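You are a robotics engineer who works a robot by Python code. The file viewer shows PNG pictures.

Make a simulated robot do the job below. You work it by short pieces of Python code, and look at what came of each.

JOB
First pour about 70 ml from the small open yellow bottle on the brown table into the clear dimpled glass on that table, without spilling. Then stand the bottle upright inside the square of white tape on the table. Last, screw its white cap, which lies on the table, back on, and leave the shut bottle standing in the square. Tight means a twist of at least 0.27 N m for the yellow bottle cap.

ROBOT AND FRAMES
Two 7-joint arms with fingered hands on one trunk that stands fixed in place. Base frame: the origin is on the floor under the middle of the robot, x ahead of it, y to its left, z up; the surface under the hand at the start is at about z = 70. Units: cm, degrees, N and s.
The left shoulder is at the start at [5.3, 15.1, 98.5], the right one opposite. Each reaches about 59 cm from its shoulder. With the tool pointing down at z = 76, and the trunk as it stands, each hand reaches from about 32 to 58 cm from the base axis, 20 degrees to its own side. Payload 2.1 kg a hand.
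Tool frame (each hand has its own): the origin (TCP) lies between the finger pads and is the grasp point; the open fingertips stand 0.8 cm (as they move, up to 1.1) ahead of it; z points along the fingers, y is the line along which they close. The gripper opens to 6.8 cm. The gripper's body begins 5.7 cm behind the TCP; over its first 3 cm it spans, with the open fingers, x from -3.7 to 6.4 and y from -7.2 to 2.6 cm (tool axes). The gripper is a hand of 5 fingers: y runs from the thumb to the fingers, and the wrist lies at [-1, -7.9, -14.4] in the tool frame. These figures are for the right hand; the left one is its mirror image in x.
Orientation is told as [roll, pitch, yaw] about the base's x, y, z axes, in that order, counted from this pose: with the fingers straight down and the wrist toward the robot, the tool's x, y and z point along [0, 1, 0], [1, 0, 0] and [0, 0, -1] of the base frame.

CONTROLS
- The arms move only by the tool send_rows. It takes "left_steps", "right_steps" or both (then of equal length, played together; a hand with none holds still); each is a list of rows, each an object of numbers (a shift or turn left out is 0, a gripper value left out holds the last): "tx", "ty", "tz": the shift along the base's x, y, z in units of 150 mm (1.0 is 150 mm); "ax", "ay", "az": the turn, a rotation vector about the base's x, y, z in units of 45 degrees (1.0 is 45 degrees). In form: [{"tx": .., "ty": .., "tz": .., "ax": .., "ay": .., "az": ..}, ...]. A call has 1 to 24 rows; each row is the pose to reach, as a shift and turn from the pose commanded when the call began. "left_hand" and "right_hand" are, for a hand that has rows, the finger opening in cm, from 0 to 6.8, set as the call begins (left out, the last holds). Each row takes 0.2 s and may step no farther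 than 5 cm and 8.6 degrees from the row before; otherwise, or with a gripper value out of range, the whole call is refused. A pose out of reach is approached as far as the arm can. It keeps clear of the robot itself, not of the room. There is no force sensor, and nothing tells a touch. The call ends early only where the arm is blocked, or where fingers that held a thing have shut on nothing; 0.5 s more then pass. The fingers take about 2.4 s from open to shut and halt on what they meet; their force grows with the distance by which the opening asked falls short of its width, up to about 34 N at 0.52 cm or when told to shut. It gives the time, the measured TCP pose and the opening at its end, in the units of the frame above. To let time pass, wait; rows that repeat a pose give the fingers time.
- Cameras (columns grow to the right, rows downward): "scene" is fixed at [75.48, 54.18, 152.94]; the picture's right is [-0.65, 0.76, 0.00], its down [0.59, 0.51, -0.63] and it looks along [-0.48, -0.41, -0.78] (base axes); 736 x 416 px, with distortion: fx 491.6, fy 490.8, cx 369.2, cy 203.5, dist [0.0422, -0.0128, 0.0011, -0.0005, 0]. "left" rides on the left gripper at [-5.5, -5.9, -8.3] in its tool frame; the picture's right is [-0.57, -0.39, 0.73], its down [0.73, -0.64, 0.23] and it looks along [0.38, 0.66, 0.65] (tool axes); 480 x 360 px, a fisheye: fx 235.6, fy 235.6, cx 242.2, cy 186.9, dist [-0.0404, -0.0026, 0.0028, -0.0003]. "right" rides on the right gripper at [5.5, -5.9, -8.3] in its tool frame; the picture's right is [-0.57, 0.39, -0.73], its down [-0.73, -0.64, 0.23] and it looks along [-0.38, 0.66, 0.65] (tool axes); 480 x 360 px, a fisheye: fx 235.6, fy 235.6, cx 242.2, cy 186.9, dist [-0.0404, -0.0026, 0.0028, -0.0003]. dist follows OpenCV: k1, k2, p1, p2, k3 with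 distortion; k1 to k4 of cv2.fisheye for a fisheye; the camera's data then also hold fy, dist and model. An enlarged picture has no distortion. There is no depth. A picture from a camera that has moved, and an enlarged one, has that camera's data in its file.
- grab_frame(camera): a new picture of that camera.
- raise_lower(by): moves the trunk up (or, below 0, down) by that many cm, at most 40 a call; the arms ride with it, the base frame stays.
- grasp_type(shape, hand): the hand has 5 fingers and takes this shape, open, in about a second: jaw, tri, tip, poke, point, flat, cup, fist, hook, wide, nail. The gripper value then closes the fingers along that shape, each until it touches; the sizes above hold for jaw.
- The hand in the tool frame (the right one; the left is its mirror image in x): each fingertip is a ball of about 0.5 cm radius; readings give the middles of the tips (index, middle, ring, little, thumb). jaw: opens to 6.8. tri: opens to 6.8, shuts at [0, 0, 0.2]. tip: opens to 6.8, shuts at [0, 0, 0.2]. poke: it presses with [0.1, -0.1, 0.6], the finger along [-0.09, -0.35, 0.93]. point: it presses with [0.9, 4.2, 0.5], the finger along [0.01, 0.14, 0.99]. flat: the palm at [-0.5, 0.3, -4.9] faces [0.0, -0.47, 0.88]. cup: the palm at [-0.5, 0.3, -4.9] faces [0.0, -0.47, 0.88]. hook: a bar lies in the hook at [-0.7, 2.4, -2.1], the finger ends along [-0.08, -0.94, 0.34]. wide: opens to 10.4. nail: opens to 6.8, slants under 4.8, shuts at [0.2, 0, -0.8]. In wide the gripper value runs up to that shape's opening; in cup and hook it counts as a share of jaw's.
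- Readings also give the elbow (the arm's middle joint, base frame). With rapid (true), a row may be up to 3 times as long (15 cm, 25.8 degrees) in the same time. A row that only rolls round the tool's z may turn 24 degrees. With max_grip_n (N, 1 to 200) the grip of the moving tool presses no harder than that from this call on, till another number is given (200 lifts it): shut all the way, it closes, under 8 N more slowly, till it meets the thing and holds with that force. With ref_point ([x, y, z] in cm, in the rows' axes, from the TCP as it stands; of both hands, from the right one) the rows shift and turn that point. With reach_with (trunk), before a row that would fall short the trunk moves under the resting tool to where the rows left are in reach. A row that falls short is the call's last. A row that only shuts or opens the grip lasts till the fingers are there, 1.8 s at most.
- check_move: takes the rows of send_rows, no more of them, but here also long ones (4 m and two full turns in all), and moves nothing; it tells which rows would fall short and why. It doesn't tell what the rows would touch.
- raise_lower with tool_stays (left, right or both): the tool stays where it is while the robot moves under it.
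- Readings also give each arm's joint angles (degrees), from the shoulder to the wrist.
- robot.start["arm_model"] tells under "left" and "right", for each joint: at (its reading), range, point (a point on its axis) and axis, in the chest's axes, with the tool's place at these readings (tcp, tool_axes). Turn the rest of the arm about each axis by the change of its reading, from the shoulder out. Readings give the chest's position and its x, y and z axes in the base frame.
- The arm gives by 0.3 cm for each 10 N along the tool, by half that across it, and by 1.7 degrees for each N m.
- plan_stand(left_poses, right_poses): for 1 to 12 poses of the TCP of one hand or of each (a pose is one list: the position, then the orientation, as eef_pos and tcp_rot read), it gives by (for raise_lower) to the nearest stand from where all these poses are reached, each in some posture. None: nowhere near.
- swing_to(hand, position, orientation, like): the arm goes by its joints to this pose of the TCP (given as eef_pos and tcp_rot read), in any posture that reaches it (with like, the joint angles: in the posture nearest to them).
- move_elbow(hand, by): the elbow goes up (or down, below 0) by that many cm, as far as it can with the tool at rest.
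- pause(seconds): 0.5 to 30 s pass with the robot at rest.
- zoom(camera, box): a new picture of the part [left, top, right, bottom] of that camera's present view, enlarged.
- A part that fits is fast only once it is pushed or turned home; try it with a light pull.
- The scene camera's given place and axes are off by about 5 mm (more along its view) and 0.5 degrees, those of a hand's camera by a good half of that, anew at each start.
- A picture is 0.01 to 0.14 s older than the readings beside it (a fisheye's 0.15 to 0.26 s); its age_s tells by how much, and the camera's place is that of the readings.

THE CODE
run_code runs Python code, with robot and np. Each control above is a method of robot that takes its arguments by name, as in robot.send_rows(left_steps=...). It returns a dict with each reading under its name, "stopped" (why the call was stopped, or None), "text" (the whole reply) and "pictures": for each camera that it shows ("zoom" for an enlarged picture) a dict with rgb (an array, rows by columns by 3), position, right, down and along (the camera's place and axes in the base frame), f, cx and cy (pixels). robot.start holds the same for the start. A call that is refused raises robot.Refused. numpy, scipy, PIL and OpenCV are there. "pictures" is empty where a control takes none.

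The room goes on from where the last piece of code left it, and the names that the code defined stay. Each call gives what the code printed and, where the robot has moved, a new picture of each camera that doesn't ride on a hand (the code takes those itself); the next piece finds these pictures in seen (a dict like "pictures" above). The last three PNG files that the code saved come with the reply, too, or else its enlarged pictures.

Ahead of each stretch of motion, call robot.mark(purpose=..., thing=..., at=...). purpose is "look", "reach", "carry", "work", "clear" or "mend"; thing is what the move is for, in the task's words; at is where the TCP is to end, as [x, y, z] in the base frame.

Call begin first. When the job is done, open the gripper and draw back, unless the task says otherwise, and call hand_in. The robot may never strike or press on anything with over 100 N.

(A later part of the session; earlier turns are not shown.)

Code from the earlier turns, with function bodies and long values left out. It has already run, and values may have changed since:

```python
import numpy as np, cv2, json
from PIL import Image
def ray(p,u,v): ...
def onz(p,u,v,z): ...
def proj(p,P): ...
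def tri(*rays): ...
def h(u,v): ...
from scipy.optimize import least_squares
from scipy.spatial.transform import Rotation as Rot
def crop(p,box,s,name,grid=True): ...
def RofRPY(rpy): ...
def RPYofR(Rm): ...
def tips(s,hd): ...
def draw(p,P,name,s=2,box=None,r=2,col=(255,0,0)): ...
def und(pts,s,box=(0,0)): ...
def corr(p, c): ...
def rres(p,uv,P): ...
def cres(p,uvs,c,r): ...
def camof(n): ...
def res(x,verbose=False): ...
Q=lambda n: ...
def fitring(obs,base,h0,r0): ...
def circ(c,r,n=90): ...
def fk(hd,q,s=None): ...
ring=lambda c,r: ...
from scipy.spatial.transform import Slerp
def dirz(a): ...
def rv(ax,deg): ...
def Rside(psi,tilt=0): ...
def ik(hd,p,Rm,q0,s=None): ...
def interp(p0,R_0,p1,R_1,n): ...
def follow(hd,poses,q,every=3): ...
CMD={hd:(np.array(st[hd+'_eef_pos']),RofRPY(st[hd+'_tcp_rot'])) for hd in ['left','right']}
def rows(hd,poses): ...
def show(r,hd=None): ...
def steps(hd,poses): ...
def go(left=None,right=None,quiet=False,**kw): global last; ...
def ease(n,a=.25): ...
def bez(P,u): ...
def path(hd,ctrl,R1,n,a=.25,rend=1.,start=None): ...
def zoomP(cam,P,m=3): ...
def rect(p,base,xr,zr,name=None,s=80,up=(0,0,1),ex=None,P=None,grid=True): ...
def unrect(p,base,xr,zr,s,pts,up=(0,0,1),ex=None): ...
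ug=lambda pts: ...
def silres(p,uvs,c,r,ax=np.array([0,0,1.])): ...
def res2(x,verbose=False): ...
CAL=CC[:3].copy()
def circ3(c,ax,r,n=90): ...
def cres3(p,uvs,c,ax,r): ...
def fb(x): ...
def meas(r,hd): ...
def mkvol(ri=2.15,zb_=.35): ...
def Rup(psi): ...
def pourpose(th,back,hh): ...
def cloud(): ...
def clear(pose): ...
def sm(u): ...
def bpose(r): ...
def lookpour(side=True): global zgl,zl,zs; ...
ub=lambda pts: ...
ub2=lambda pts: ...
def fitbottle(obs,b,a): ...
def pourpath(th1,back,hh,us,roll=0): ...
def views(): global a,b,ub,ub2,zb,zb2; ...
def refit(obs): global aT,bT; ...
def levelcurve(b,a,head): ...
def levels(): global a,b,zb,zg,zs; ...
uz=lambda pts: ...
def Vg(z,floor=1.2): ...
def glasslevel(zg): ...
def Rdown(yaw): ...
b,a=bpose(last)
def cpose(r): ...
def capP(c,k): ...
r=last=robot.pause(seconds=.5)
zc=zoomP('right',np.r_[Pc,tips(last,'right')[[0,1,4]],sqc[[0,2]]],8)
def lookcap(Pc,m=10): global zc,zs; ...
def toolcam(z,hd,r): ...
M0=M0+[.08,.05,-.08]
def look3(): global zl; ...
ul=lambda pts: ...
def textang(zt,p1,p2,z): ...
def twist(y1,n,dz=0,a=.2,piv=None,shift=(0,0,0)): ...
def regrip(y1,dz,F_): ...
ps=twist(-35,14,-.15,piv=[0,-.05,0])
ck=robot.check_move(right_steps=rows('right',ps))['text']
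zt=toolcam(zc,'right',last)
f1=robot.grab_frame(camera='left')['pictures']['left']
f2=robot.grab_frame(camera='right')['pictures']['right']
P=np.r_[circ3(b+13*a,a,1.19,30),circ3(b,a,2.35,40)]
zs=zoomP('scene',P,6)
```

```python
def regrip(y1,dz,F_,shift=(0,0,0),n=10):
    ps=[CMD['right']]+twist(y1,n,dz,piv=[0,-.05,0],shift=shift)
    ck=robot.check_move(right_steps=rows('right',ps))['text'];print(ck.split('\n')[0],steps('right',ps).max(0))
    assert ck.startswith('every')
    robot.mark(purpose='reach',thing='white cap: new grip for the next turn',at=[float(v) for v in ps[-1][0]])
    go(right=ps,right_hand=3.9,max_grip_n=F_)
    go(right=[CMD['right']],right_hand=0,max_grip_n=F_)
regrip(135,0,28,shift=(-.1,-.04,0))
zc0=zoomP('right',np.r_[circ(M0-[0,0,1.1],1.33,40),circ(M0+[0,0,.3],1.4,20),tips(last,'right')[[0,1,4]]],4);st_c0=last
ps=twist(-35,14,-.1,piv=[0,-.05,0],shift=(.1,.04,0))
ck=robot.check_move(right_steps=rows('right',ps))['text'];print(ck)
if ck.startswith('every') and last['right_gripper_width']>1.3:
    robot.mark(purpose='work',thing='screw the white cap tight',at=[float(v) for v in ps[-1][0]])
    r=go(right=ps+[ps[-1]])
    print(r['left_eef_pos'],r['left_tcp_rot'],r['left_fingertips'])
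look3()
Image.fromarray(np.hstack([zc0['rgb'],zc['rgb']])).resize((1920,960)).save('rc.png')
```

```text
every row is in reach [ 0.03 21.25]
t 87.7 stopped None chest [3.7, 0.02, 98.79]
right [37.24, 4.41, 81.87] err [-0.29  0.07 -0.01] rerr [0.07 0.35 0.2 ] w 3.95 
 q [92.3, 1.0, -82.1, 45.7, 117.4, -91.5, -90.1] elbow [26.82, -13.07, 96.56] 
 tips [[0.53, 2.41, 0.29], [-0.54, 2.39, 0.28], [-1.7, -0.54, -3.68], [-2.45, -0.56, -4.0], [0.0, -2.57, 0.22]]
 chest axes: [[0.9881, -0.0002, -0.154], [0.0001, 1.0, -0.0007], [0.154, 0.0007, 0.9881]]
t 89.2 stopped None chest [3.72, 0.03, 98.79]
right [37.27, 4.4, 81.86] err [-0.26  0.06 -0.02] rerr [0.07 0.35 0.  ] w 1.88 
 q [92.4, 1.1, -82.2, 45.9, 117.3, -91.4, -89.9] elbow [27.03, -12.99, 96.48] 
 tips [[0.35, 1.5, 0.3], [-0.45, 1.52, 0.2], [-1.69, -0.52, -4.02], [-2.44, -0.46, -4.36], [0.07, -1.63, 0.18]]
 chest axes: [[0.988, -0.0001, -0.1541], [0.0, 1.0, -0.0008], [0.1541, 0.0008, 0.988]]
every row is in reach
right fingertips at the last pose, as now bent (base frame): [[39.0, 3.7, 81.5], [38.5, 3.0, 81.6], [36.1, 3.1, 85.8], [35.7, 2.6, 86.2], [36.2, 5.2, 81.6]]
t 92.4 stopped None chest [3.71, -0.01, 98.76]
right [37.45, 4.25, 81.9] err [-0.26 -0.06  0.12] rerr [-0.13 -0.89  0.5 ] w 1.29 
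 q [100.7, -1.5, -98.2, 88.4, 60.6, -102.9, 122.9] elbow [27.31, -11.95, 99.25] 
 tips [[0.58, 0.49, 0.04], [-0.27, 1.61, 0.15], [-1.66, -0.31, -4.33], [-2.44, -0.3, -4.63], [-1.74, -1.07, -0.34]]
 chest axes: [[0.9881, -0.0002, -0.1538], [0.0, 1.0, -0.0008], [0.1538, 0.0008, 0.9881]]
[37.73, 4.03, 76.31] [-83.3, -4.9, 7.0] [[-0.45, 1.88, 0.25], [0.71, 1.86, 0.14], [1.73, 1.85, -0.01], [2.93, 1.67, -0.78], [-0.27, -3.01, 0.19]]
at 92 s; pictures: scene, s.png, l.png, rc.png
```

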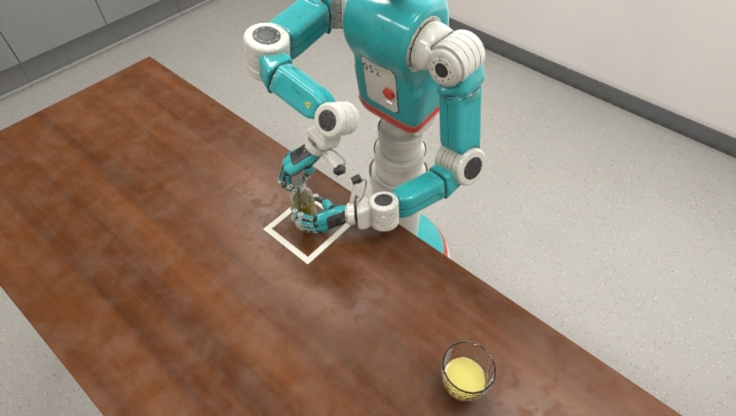

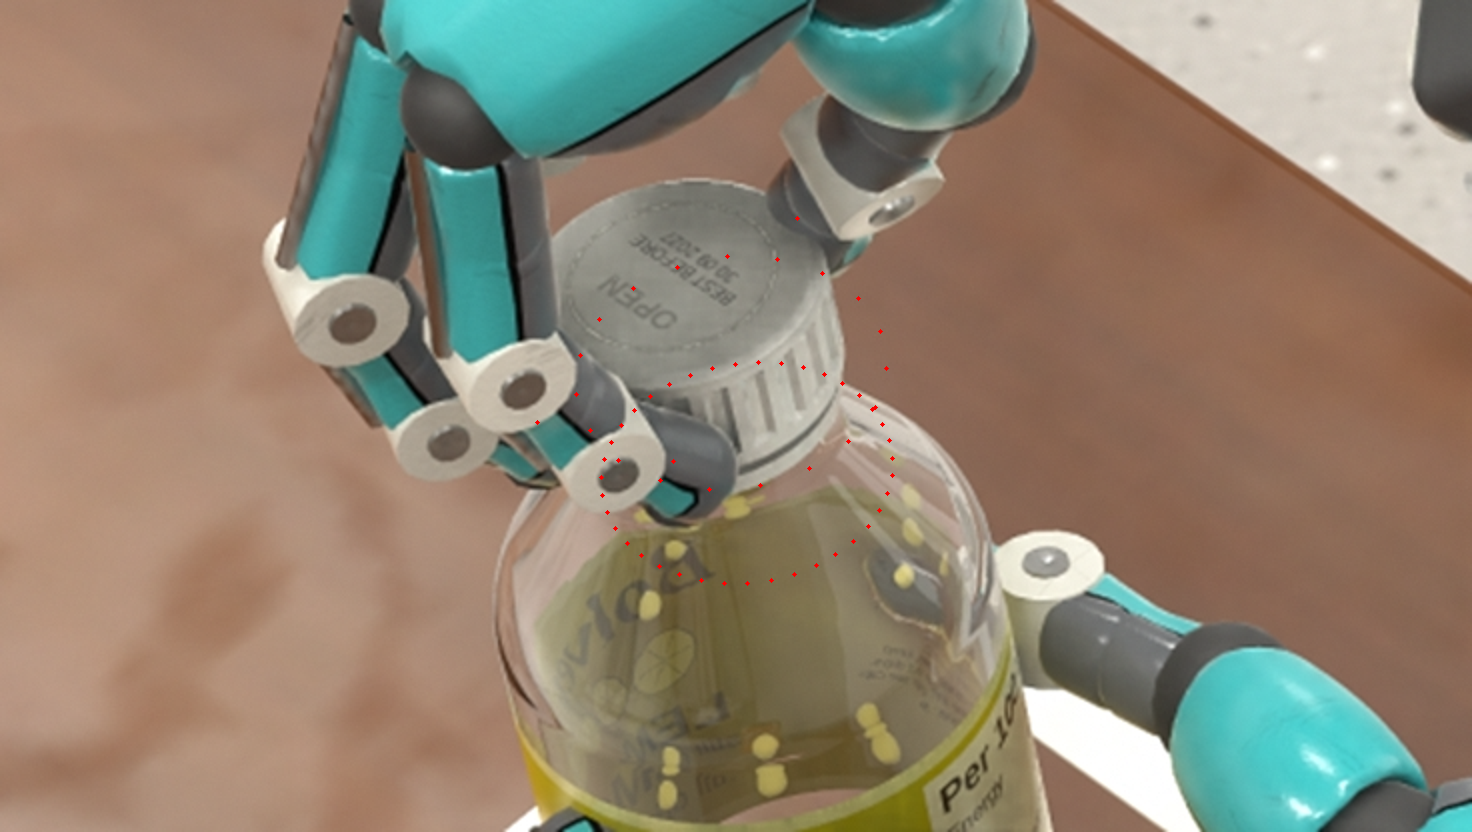

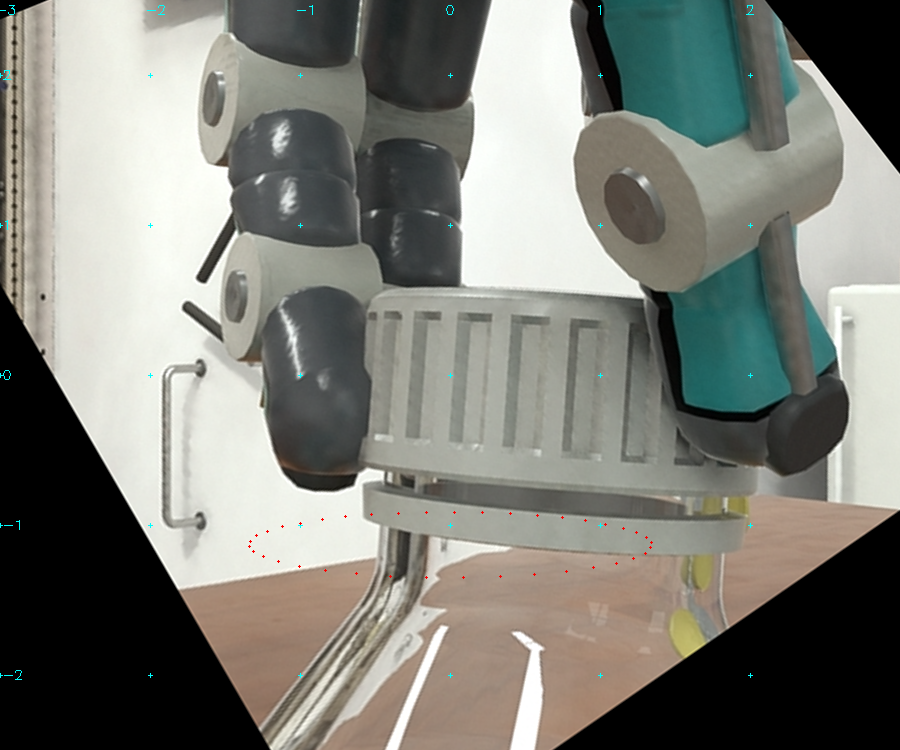

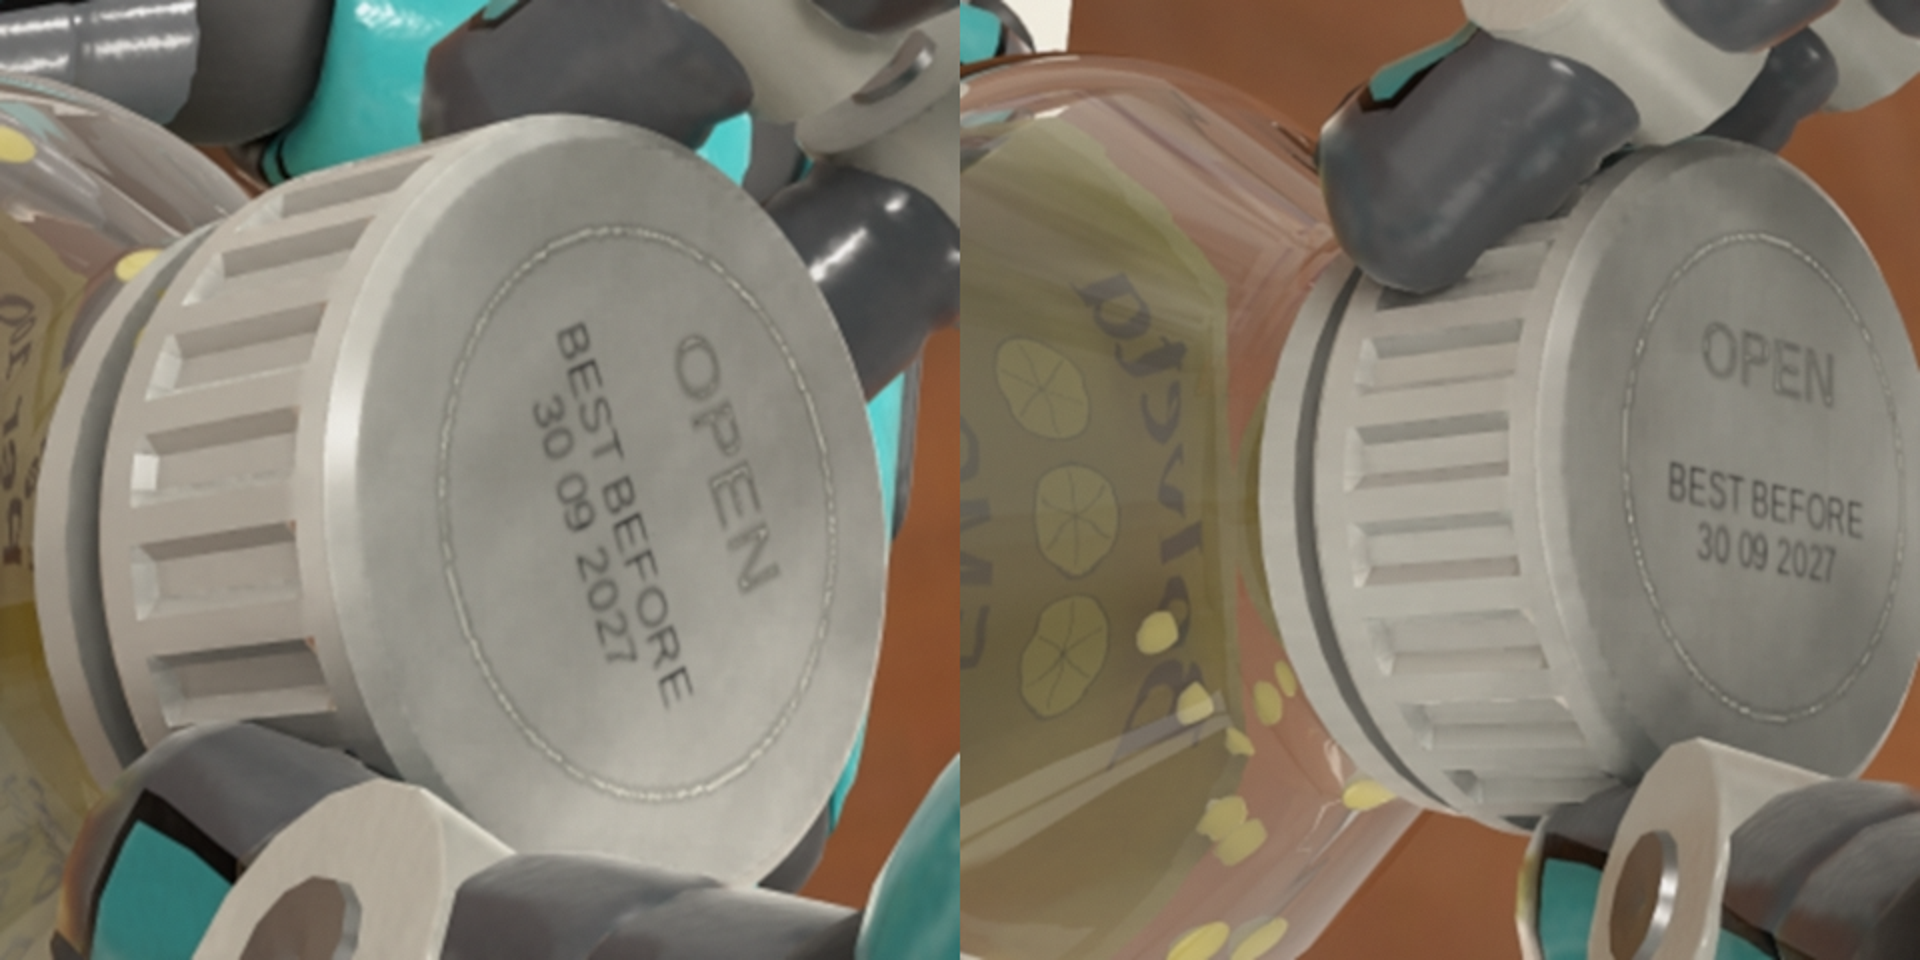

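```python
BOX=dict(left=[[50,15,110,75],[145,5,205,65],[200,40,260,100],[365,170,425,230],[410,170,470,230],[255,290,325,355]],right=[[310,15,370,75],[345,125,405,185],[400,180,460,240],[205,0,265,55],[55,145,115,205],[150,270,210,330],[150,165,210,225]])
def snap():
    o={}
    for cam in BOX:
        o[cam]=[robot.grab_frame(camera=cam)['pictures'][cam]]+[robot.zoom(camera=cam,box=bx)['pictures']['zoom'] for bx in BOX[cam]]
    o['scene']=[robot.zoom(camera='scene',box=bx)['pictures']['zoom'] for bx in ([270,95,370,175],[285,170,405,240],[285,172,320,205])]
    return o
rA=robot.pause(seconds=.5);show(rA);SA=snap()
robot.mark(purpose='clear',thing='white cap',at=[float(v) for v in CMD['right'][0]])
r=go(right=[CMD['right']],right_hand=4.6,quiet=True)
rB=last=robot.pause(seconds=.5);show(rB);SB=snap()
Image.fromarray(np.vstack([SA['scene'][2]['rgb'],SB['scene'][2]['rgb']])).save('a.png')
Image.fromarray(np.vstack([SA['scene'][1]['rgb'],SB['scene'][1]['rgb']])).save('b.png')
Image.fromarray(np.vstack([np.hstack([z['rgb'] for z in SB[c][1:7]]) for c in ('left','right')])).resize((1920,640)).save('c.png')
```

```text
t 92.9 stopped None chest [3.71, -0.01, 98.75]
left [37.73, 4.03, 76.31] err [-0.32 -0.37  0.15] rerr [ 0.11  0.04 -0.71] w 3.7 
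 q [9.0, 18.4, -12.4, 97.4, 98.3, -32.0, 2.1] elbow [7.96, 21.34, 77.7] 
 tips [[-0.45, 1.88, 0.25], [0.71, 1.86, 0.14], [1.73, 1.85, -0.01], [2.93, 1.67, -0.78], [-0.4, -3.06, 0.2]]
right [37.46, 4.25, 81.9] err [-0.25 -0.06  0.12] rerr [-0.18 -0.97  0.5 ] w 1.29 
 q [100.7, -1.5, -98.2, 88.4, 60.5, -102.9, 122.9] elbow [27.31, -11.95, 99.25] 
 tips [[0.58, 0.49, 0.04], [-0.4, 1.66, 0.24], [-1.66, -0.31, -4.33], [-2.44, -0.3, -4.63], [-1.74, -1.07, -0.34]]
 chest axes: [[0.9881, -0.0001, -0.1538], [0.0, 1.0, -0.0007], [0.1538, 0.0007, 0.9881]]
t 95.8 stopped None chest [3.79, 0.16, 98.75]
left [37.95, 4.36, 76.12] err [-0.1  -0.04 -0.04] rerr [0.09 0.24 0.09] w 3.7 
 q [8.8, 18.8, -12.1, 97.8, 97.9, -31.3, 3.0] elbow [7.83, 21.45, 77.36] 
 tips [[-0.45, 1.88, 0.25], [0.61, 1.85, 0.17], [1.78, 1.76, 0.0], [2.83, 1.56, -0.84], [-0.34, -2.9, 0.14]]
right [37.53, 4.31, 81.84] err [-0.18 -0.    0.06] rerr [-0.14 -0.02 -0.  ] w 4.76 
 q [101.9, -1.6, -98.8, 87.8, 62.6, -102.3, 122.8] elbow [26.86, -12.28, 99.09] 
 tips [[0.61, 2.84, 0.27], [-0.54, 2.76, 0.31], [-1.6, -0.35, -3.67], [-2.37, -0.52, -4.06], [0.01, -2.74, 0.19]]
 chest axes: [[0.9879, -0.0002, -0.1548], [0.0, 1.0, -0.0013], [0.1548, 0.0013, 0.9879]]
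at 96 s; pictures: scene, a.png, b.png, c.png
```

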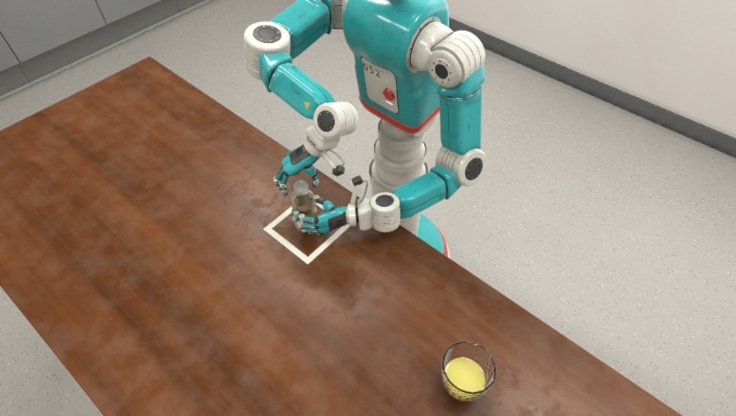

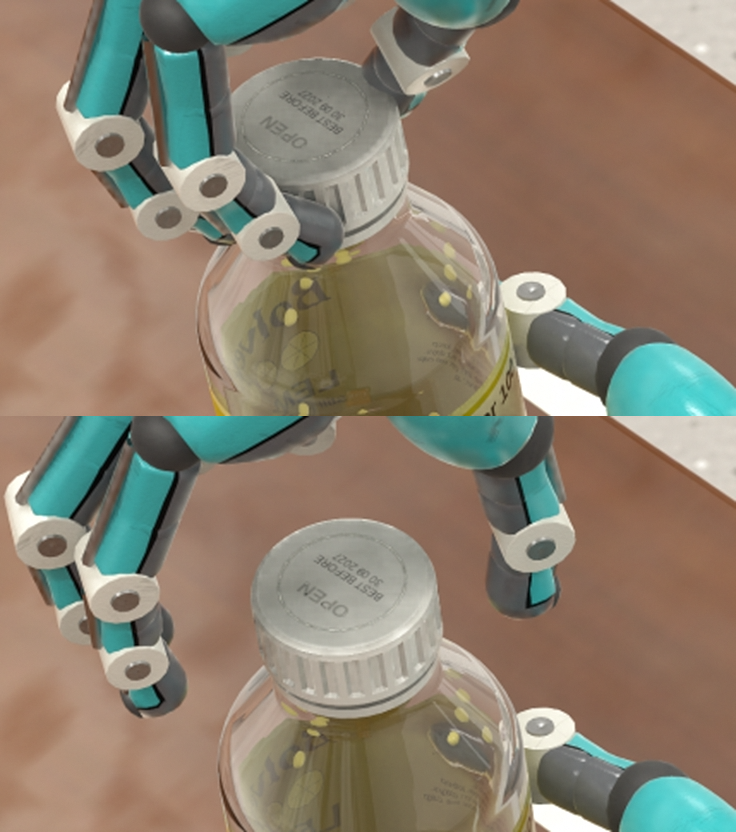

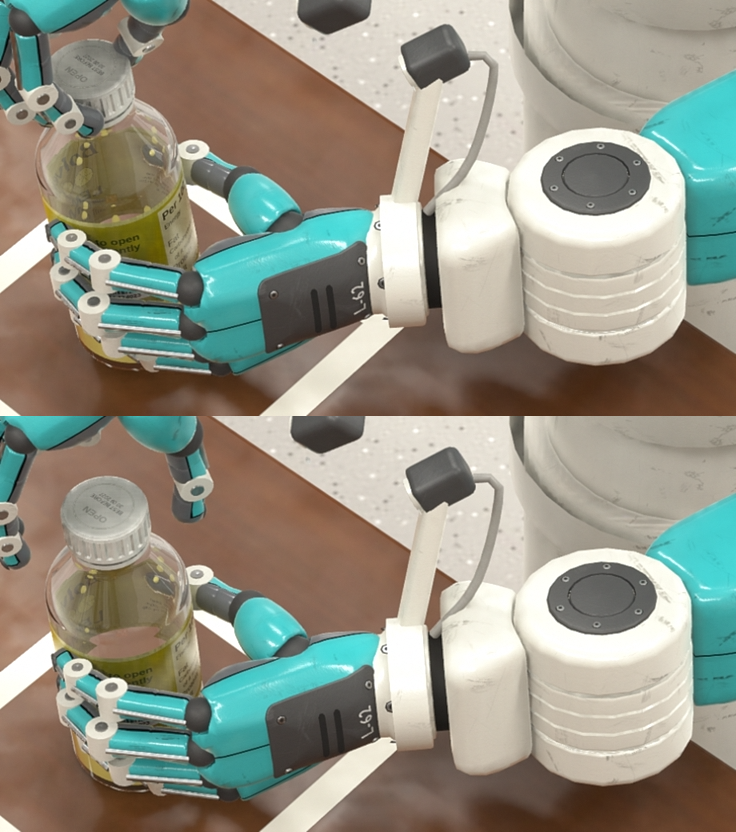

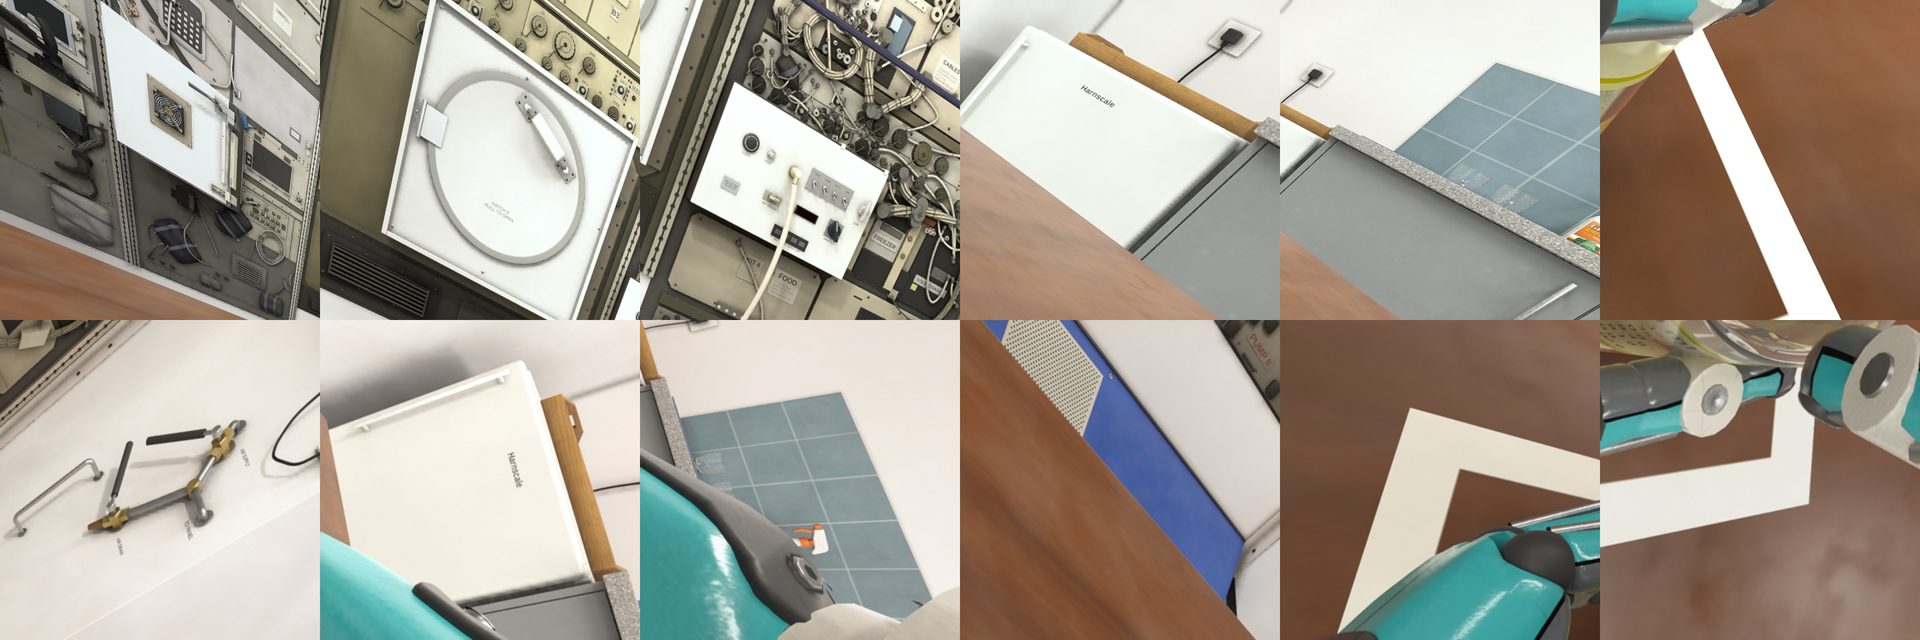

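```python
def springback(SA,SB,cam,idx,D=220):
    A=[];B=[]
    for i in idx:
        pa,pb=SA[cam][i],SB[cam][i]
        ga,gb=[cv2.equalizeHist(cv2.cvtColor(p['rgb'],cv2.COLOR_RGB2GRAY)) if 0 else cv2.cvtColor(p['rgb'],cv2.COLOR_RGB2GRAY) for p in (pa,pb)]
        p0=cv2.goodFeaturesToTrack(gb,60,.08,10);p1,ok,_=cv2.calcOpticalFlowPyrLK(gb,ga,p0,None,winSize=(21,21),maxLevel=3)
        p2,ok2,_=cv2.calcOpticalFlowPyrLK(ga,gb,p1,None,winSize=(21,21),maxLevel=3)
        m=(ok[:,0]>0)&(np.linalg.norm(p2-p0,axis=2)[:,0]<.3)&(np.linalg.norm(p1-p0,axis=2)[:,0]>1.5)
        q=dict(pa);q.update({k:pb[k] for k in ('right','down','along')})
        B+=[ray(pb,*u)[1] for u in p0[m,0]];A+=[ray(q,*u)[1] for u in p1[m,0]]
    A=np.array(A);B=np.array(B);t=SA[cam][0]['position']-SB[cam][0]['position']
    W=B*D-t;W/=np.linalg.norm(W,axis=1)[:,None]
    s=least_squares(lambda x:np.degrees(Rot.from_rotvec(np.radians(x)).apply(A)-W).ravel(),np.zeros(3),loss='cauchy',f_scale=.02)
    print(cam,len(A),'rot',s.x,'cam shift',t,'med res',np.median(abs(s.fun)));return s.x
springback(SA,SB,'left',[1,2,3,4,5]);springback(SA,SB,'right',[1,2,3,4])
for hd in ('left','right'): print(hd,np.array(rA[hd+'_eef_pos'])-rB[hd+'_eef_pos'],np.array(rA[hd+'_joint angles'])-rB[hd+'_joint angles'])
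print(rA['chest axes'],rB['chest axes'])
```

```text
left 236 rot [-0.03 -0.27 -0.8 ] cam shift [-0.03 -0.28 -0.01] med res 0.003175196784851209
right 134 rot [ 0.11 -0.87  0.49] cam shift [-0.33  0.06 -0.1 ] med res 0.00534136111108418
left [-0.22 -0.33  0.19] [ 0.2 -0.4 -0.3 -0.4  0.4 -0.7 -0.9]
right [-0.07 -0.06  0.06] [-1.2  0.1  0.6  0.6 -2.1 -0.6  0.1]
[[0.9881, -0.0001, -0.1538], [0.0, 1.0, -0.0007], [0.1538, 0.0007, 0.9881]] [[0.9879, -0.0002, -0.1548], [0.0, 1.0, -0.0013], [0.1548, 0.0013, 0.9879]]
at 96 s; pictures: none, as the robot has not moved
```

```python
def RsideR(beta,t):
    z=np.cos(np.radians(t))*dirz(beta)-np.sin(np.radians(t))*np.array([0,0,1.]);y=dirz(beta-90);return np.stack([np.cross(y,z),y,z],1)
qs=corr(SB['scene'][2],CAL[0])
s=least_squares(lambda x:cres3(qs,[(345,102),(251,178),(438,170),(340,247)],np.r_[x,82.18],np.array([0,0,1.]),1.4),[37.3,4.4]);print(s.x,s.fun)
K0=np.r_[s.x,81.68]
Rk=RsideR(88,20);OFFR=np.array([-.18,-.03,.05])
pk=K0-.25*Rk[:,2]-OFFR
p0,R_0=CMD['right'];sl=Slerp([0,1],Rot.from_matrix([R_0,Rk]))
ps=[]
for u in ease(12,.2):
    R_=sl(u).as_matrix();ps.append((p0+(pk-p0)*u-4.2*np.sin(u*np.pi/2)*R_[:,2],R_))
ck=robot.check_move(right_steps=rows('right',ps))['text'];print(ck,steps('right',ps).max(0))
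ex_=[(pk,Rk),(pk,RsideR(65,20)),(pk,RsideR(40,20))]
ck2=robot.check_move(right_steps=rows('right',ps+ex_))['text'];print(ck2)
follow('right',ps+ex_,np.array(last['right_joint angles']),3)
if ck.startswith('every') and ck2.startswith('every') and steps('right',ps).max(0)[1]<8.6:
    robot.mark(purpose='reach',thing='white cap: side pinch for the final tightening',at=[float(v) for v in pk])
    r=go(right=ps)
    r=last=robot.grasp_type(shape='tip',hand='right');show(r,'right')
    Pc=capP(K0-[0,0,.53],np.array([0,0,1.]))
    zc=zoomP('right',Pc,8);draw(zc,Pc,'rc.png',2,None,2)
    zs=zoomP('scene',np.r_[Pc,tips(last,'right')],14);draw(zs,np.r_[Pc,tips(last,'right')],'s.png',2,None,2)
    zl=zoomP('left',np.r_[Pc,tips(last,'right')],25);_=rect(zl,K0,(-3,8),(-4,4),'l.png',100,P=np.r_[Pc,tips(last,'right')])
```

```text
[37.2   4.33] [ 0.03 -0.01 -0.    0.03]
every row is in reach
right fingertips at the last pose, as now bent (base frame): [[39.9, 0.5, 83.6], [39.8, 0.1, 82.6], [36.5, -3.8, 82.9], [36.4, -4.5, 82.3], [34.3, 0.4, 83.1]] [0.68 7.91]
every row is in reach
right fingertips at the last pose, as now bent (base frame): [[39.4, 2.2, 82.2], [39.1, 2.0, 81.2], [33.9, 1.8, 81.5], [33.3, 1.4, 80.9], [35.5, 6.3, 81.7]]
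2 [37.57  4.   82.97] [101.  10. -96. 101.  56. -92. 126.] 0.01 elbow [ 27.19 -16.29  99.19]
5 [37.21  2.54 84.17] [ 95.  31. -93. 120.  42. -73. 130.] 0.01 elbow [ 25.3  -23.99  97.22]
8 [37.1   0.81 83.91] [ 81.  48. -90. 124.  22. -41. 132.] 0.01 elbow [ 20.99 -29.6   93.56]
11 [37.24  0.18 83.15] [ 65.  51. -81. 117.   8. -19. 137.] 0.0 elbow [ 18.48 -30.58  90.3 ]
14 [37.38  4.13 81.72] [ 44.  15. -74. 116. -33. -90. 149.] 0.02 elbow [ 18.49 -18.29  81.25]
t 99.3 stopped None chest [3.82, -0.06, 98.79]
right [37.11, 0.26, 83.27] err [-0.13  0.08  0.12] rerr [-0.11 -0.2  -0.1 ] w 4.76 
 q [65.0, 52.3, -80.9, 119.3, 5.4, -20.1, 138.7] elbow [18.48, -31.16, 90.25] 
 tips [[0.61, 2.84, 0.27], [-0.54, 2.76, 0.31], [-1.6, -0.35, -3.67], [-2.37, -0.52, -4.06], [0.01, -2.74, 0.19]]
 chest axes: [[0.9882, 0.0, -0.1534], [0.0, 1.0, 0.0001], [0.1534, -0.0001, 0.9882]]
t 100.2 stopped None chest [3.81, -0.07, 98.79]
right [37.1, 0.27, 83.27] err [-0.14  0.09  0.12] rerr [-0.11 -0.2  -0.1 ] w 6.56 
 q [65.0, 52.3, -80.9, 119.3, 5.5, -20.0, 138.7] elbow [18.48, -31.16, 90.25] 
 tips [[0.04, 3.79, 0.22], [-0.58, -0.2, -2.99], [-1.6, -0.35, -3.67], [-2.37, -0.52, -4.06], [0.04, -3.91, 0.14]]
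 chest axes: [[0.9882, 0.0, -0.1534], [0.0, 1.0, 0.0002], [0.1534, -0.0002, 0.9882]]
at 100 s; pictures: scene, rc.png, s.png, l.png
```

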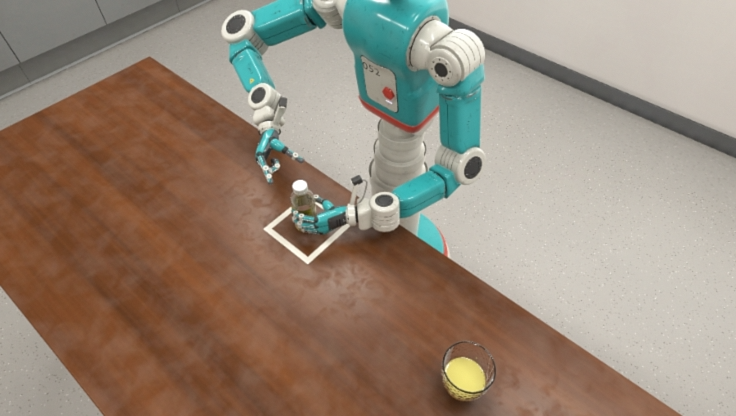

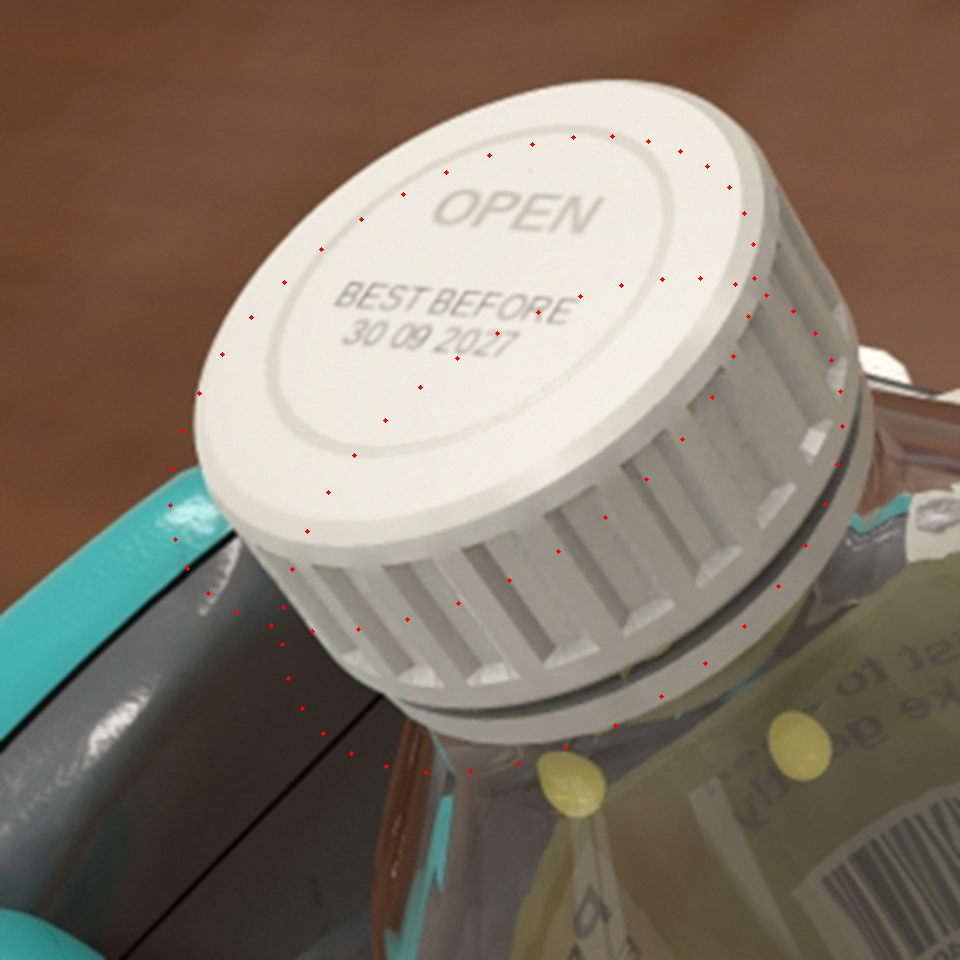

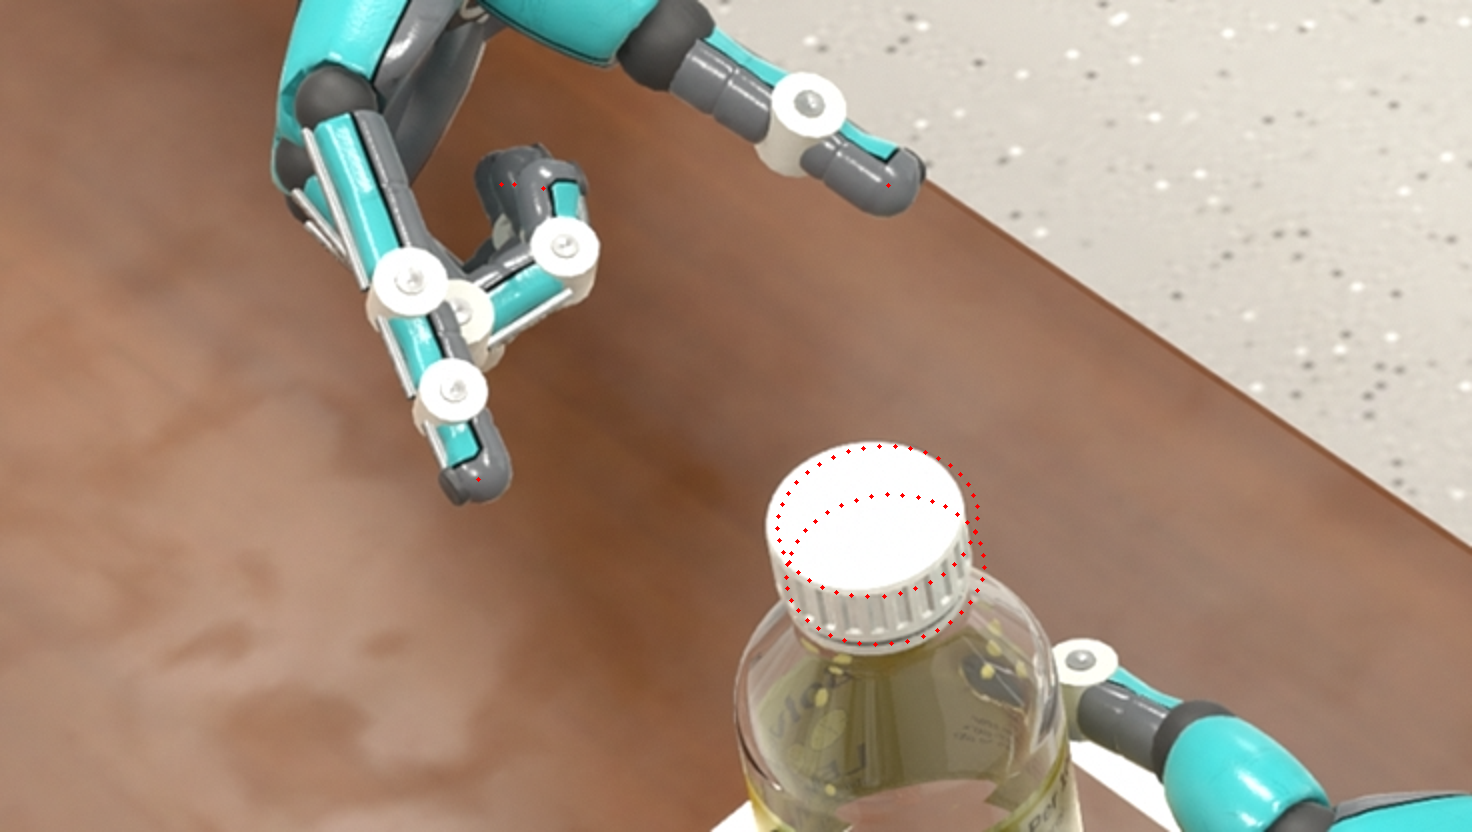

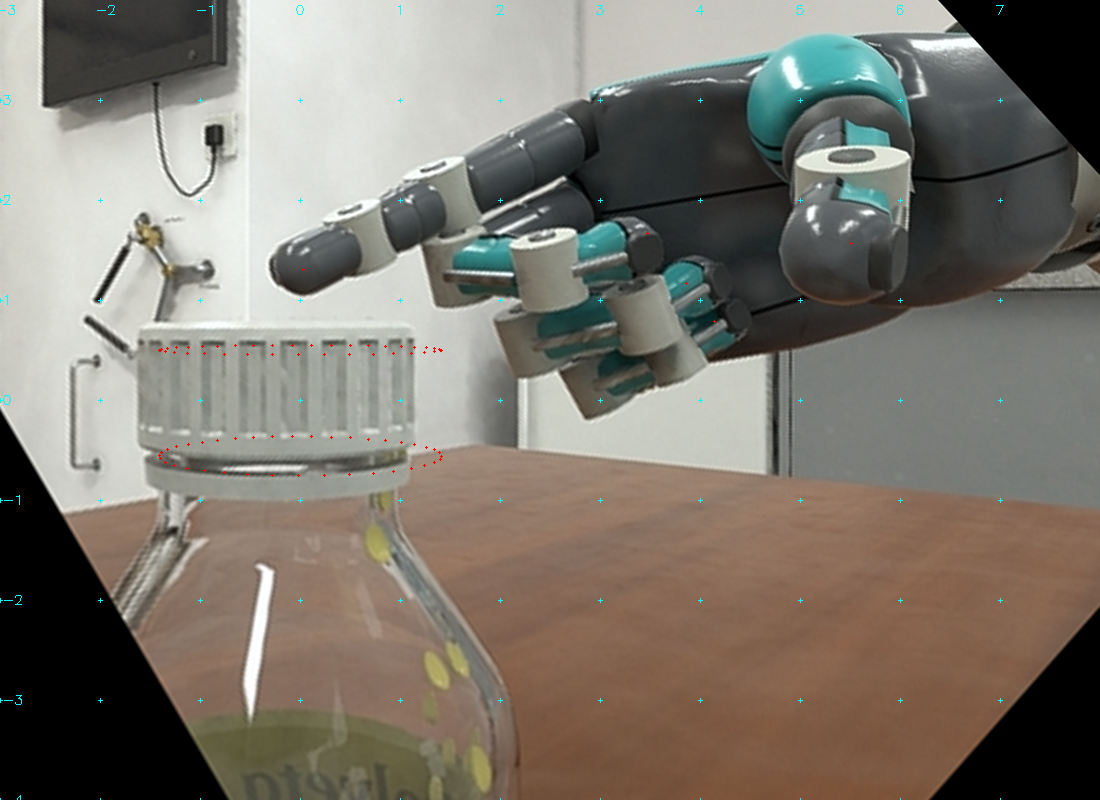

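```python
pm,Rm_=meas(last,'right');zt=toolcam(zc,'right',last)
oR=[(zt,und([(610,79),(193,425),(360,548),(772,215),(350,185),(620,455)],2),1.03,1.4),(zt,und([(580,128),(270,375),(380,452),(669,210)],2),1.1,.97),(zt,und([(470,709),(700,630),(860,385),(820,500)],2),0,1.4)]
c_,k_=fitbottle(oR,Rm_.T@(K0-[0,0,.53]-pm),Rm_.T@[0,0,1.]);Kr=pm+Rm_@(c_+.53*k_);print(Kr,Rm_@k_*57.3)
ulr=lambda pts:unrect(zl,K0,(-3,8),(-4,4),100,pts)
print('cap top',tri(ray(zs,*und([(866,516)],2)[0]),ray(zl,*ulr([(276,325)])[0])))
for nm_,a_,b_ in [('DIP',(565,243),(541,237)),('PIP',(460,312),(450,233)),('thumb',(885,182),(842,242)),('index',(478,470),(303,262))]:
    P,e=tri(ray(zs,*und([a_],2)[0]),ray(zl,*ulr([b_])[0]));print(nm_,P,Rm_.T@(P-pm),e[0])
A_,B_=[onz(zc,*uv,82.35) for uv in und([(338,294),(576,311)],2)];print('text az',np.degrees(np.arctan2(*(B_-A_)[[1,0]])))
```

```text
res [-0.   -0.01 -0.02 -0.03 -0.02  0.    0.03  0.02  0.   -0.04 -0.05  0.01  0.05 -0.01  0.02]
[37.29  4.24 82.02] [ 1.28  1.12 57.27]
cap top (array([37.44,  4.39, 82.46]), [np.float64(0.04618510516210597), np.float64(0.046185105162107)])
DIP [37.6  -1.43 83.82] [-0.07  0.56 -1.77] 0.236964855802717
PIP [39.4  -1.58 83.91] [-0.01  2.37 -1.87] 0.11937120803869183
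thumb [33.25  0.54 83.29] [ 0.08 -3.86  0.11] 0.04134011784828275
index [40.87  0.35 83.37] [0.16 3.77 0.17] 0.03244163526859682
text az -86.34754554970664
at 100 s; pictures: none, as the robot has not moved
```

```python
K0=np.array([37.40,4.35,81.92]);OFFR=np.array([-.14,.07,.14])
pk=K0-.33*Rk[:,2]-OFFR
robot.mark(purpose='reach',thing='white cap: side pinch for the final tightening',at=[float(v) for v in pk])
r=go(right=path('right',[pk],Rk,5,a=.4),right_hand=3.8)
r=go(right=[CMD['right']],right_hand=0,max_grip_n=28);show(r,'left')
def look4():
    global zc,zs,zl
    Pc=capP(K0-[0,0,.53],np.array([0,0,1.]));T=tips(last,'right')[[0,4]]
    zc=zoomP('right',np.r_[Pc,T],12);draw(zc,T,'rc.png',2,None,2)
    zs=zoomP('scene',np.r_[Pc,T],16);draw(zs,np.r_[Pc[::2],T],'s.png',2,None,1)
    zl=zoomP('left',np.r_[Pc,T],25);_=rect(zl,K0,(-3.5,3.5),(-2.5,2.5),'l.png',130,P=np.r_[Pc,T])
look4()
f2=robot.grab_frame(camera='right')['pictures']['right']
Image.fromarray(np.hstack([cv2.resize(f2['rgb'],(960,720)),cv2.resize(zc['rgb'],(720,720))])).save('rc.png')
```

```text
t 101.8 stopped None chest [3.74, -0.01, 98.67]
right [37.28, 4.0, 81.97] err [-0.25  0.03  0.08] rerr [-0.11 -0.2  -0.1 ] w 3.72 
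 q [63.8, 42.3, -81.9, 114.9, 0.3, -25.3, 141.1] elbow [20.39, -27.92, 88.7] 
 tips [[0.0, 2.43, 0.26], [-0.52, -0.33, -3.11], [-1.6, -0.35, -3.67], [-2.38, -0.53, -4.02], [-0.01, -2.46, 0.15]]
 chest axes: [[0.9881, 0.0, -0.1539], [0.0, 1.0, 0.0], [0.1539, 0.0, 0.9881]]
t 103.1 stopped None chest [3.78, -0.03, 98.67]
right [37.35, 3.82, 81.81] err [-0.18 -0.15 -0.08] rerr [-0.1  0.   0.1] w 2.41 
 q [63.7, 42.3, -82.0, 115.1, 0.3, -25.4, 141.1] elbow [20.39, -27.92, 88.7] 
 tips [[0.1, 2.24, 0.11], [-0.49, -0.16, -3.4], [-1.67, -0.43, -3.97], [-2.29, -0.49, -4.33], [0.08, -1.0, -0.03]]
 chest axes: [[0.988, 0.0, -0.1543], [0.0, 1.0, 0.0001], [0.1543, -0.0002, 0.988]]
t 103.1 stopped None chest [3.78, -0.03, 98.67]
left [38.1, 4.33, 76.2] err [ 0.05 -0.07  0.04] rerr [-0.    0.12  0.18] w 3.48 
 q [9.1, 18.4, -12.1, 97.1, 98.2, -31.5, 2.2] elbow [7.84, 21.22, 77.57] 
 tips [[-0.52, 1.96, 0.33], [0.74, 1.88, 0.37], [1.78, 1.76, 0.0], [2.7, 1.61, -0.85], [-0.53, -2.86, 0.19]]
 chest axes: [[0.988, 0.0, -0.1543], [0.0, 1.0, 0.0001], [0.1543, -0.0002, 0.988]]
at 103 s; pictures: scene, s.png, l.png, rc.png
```

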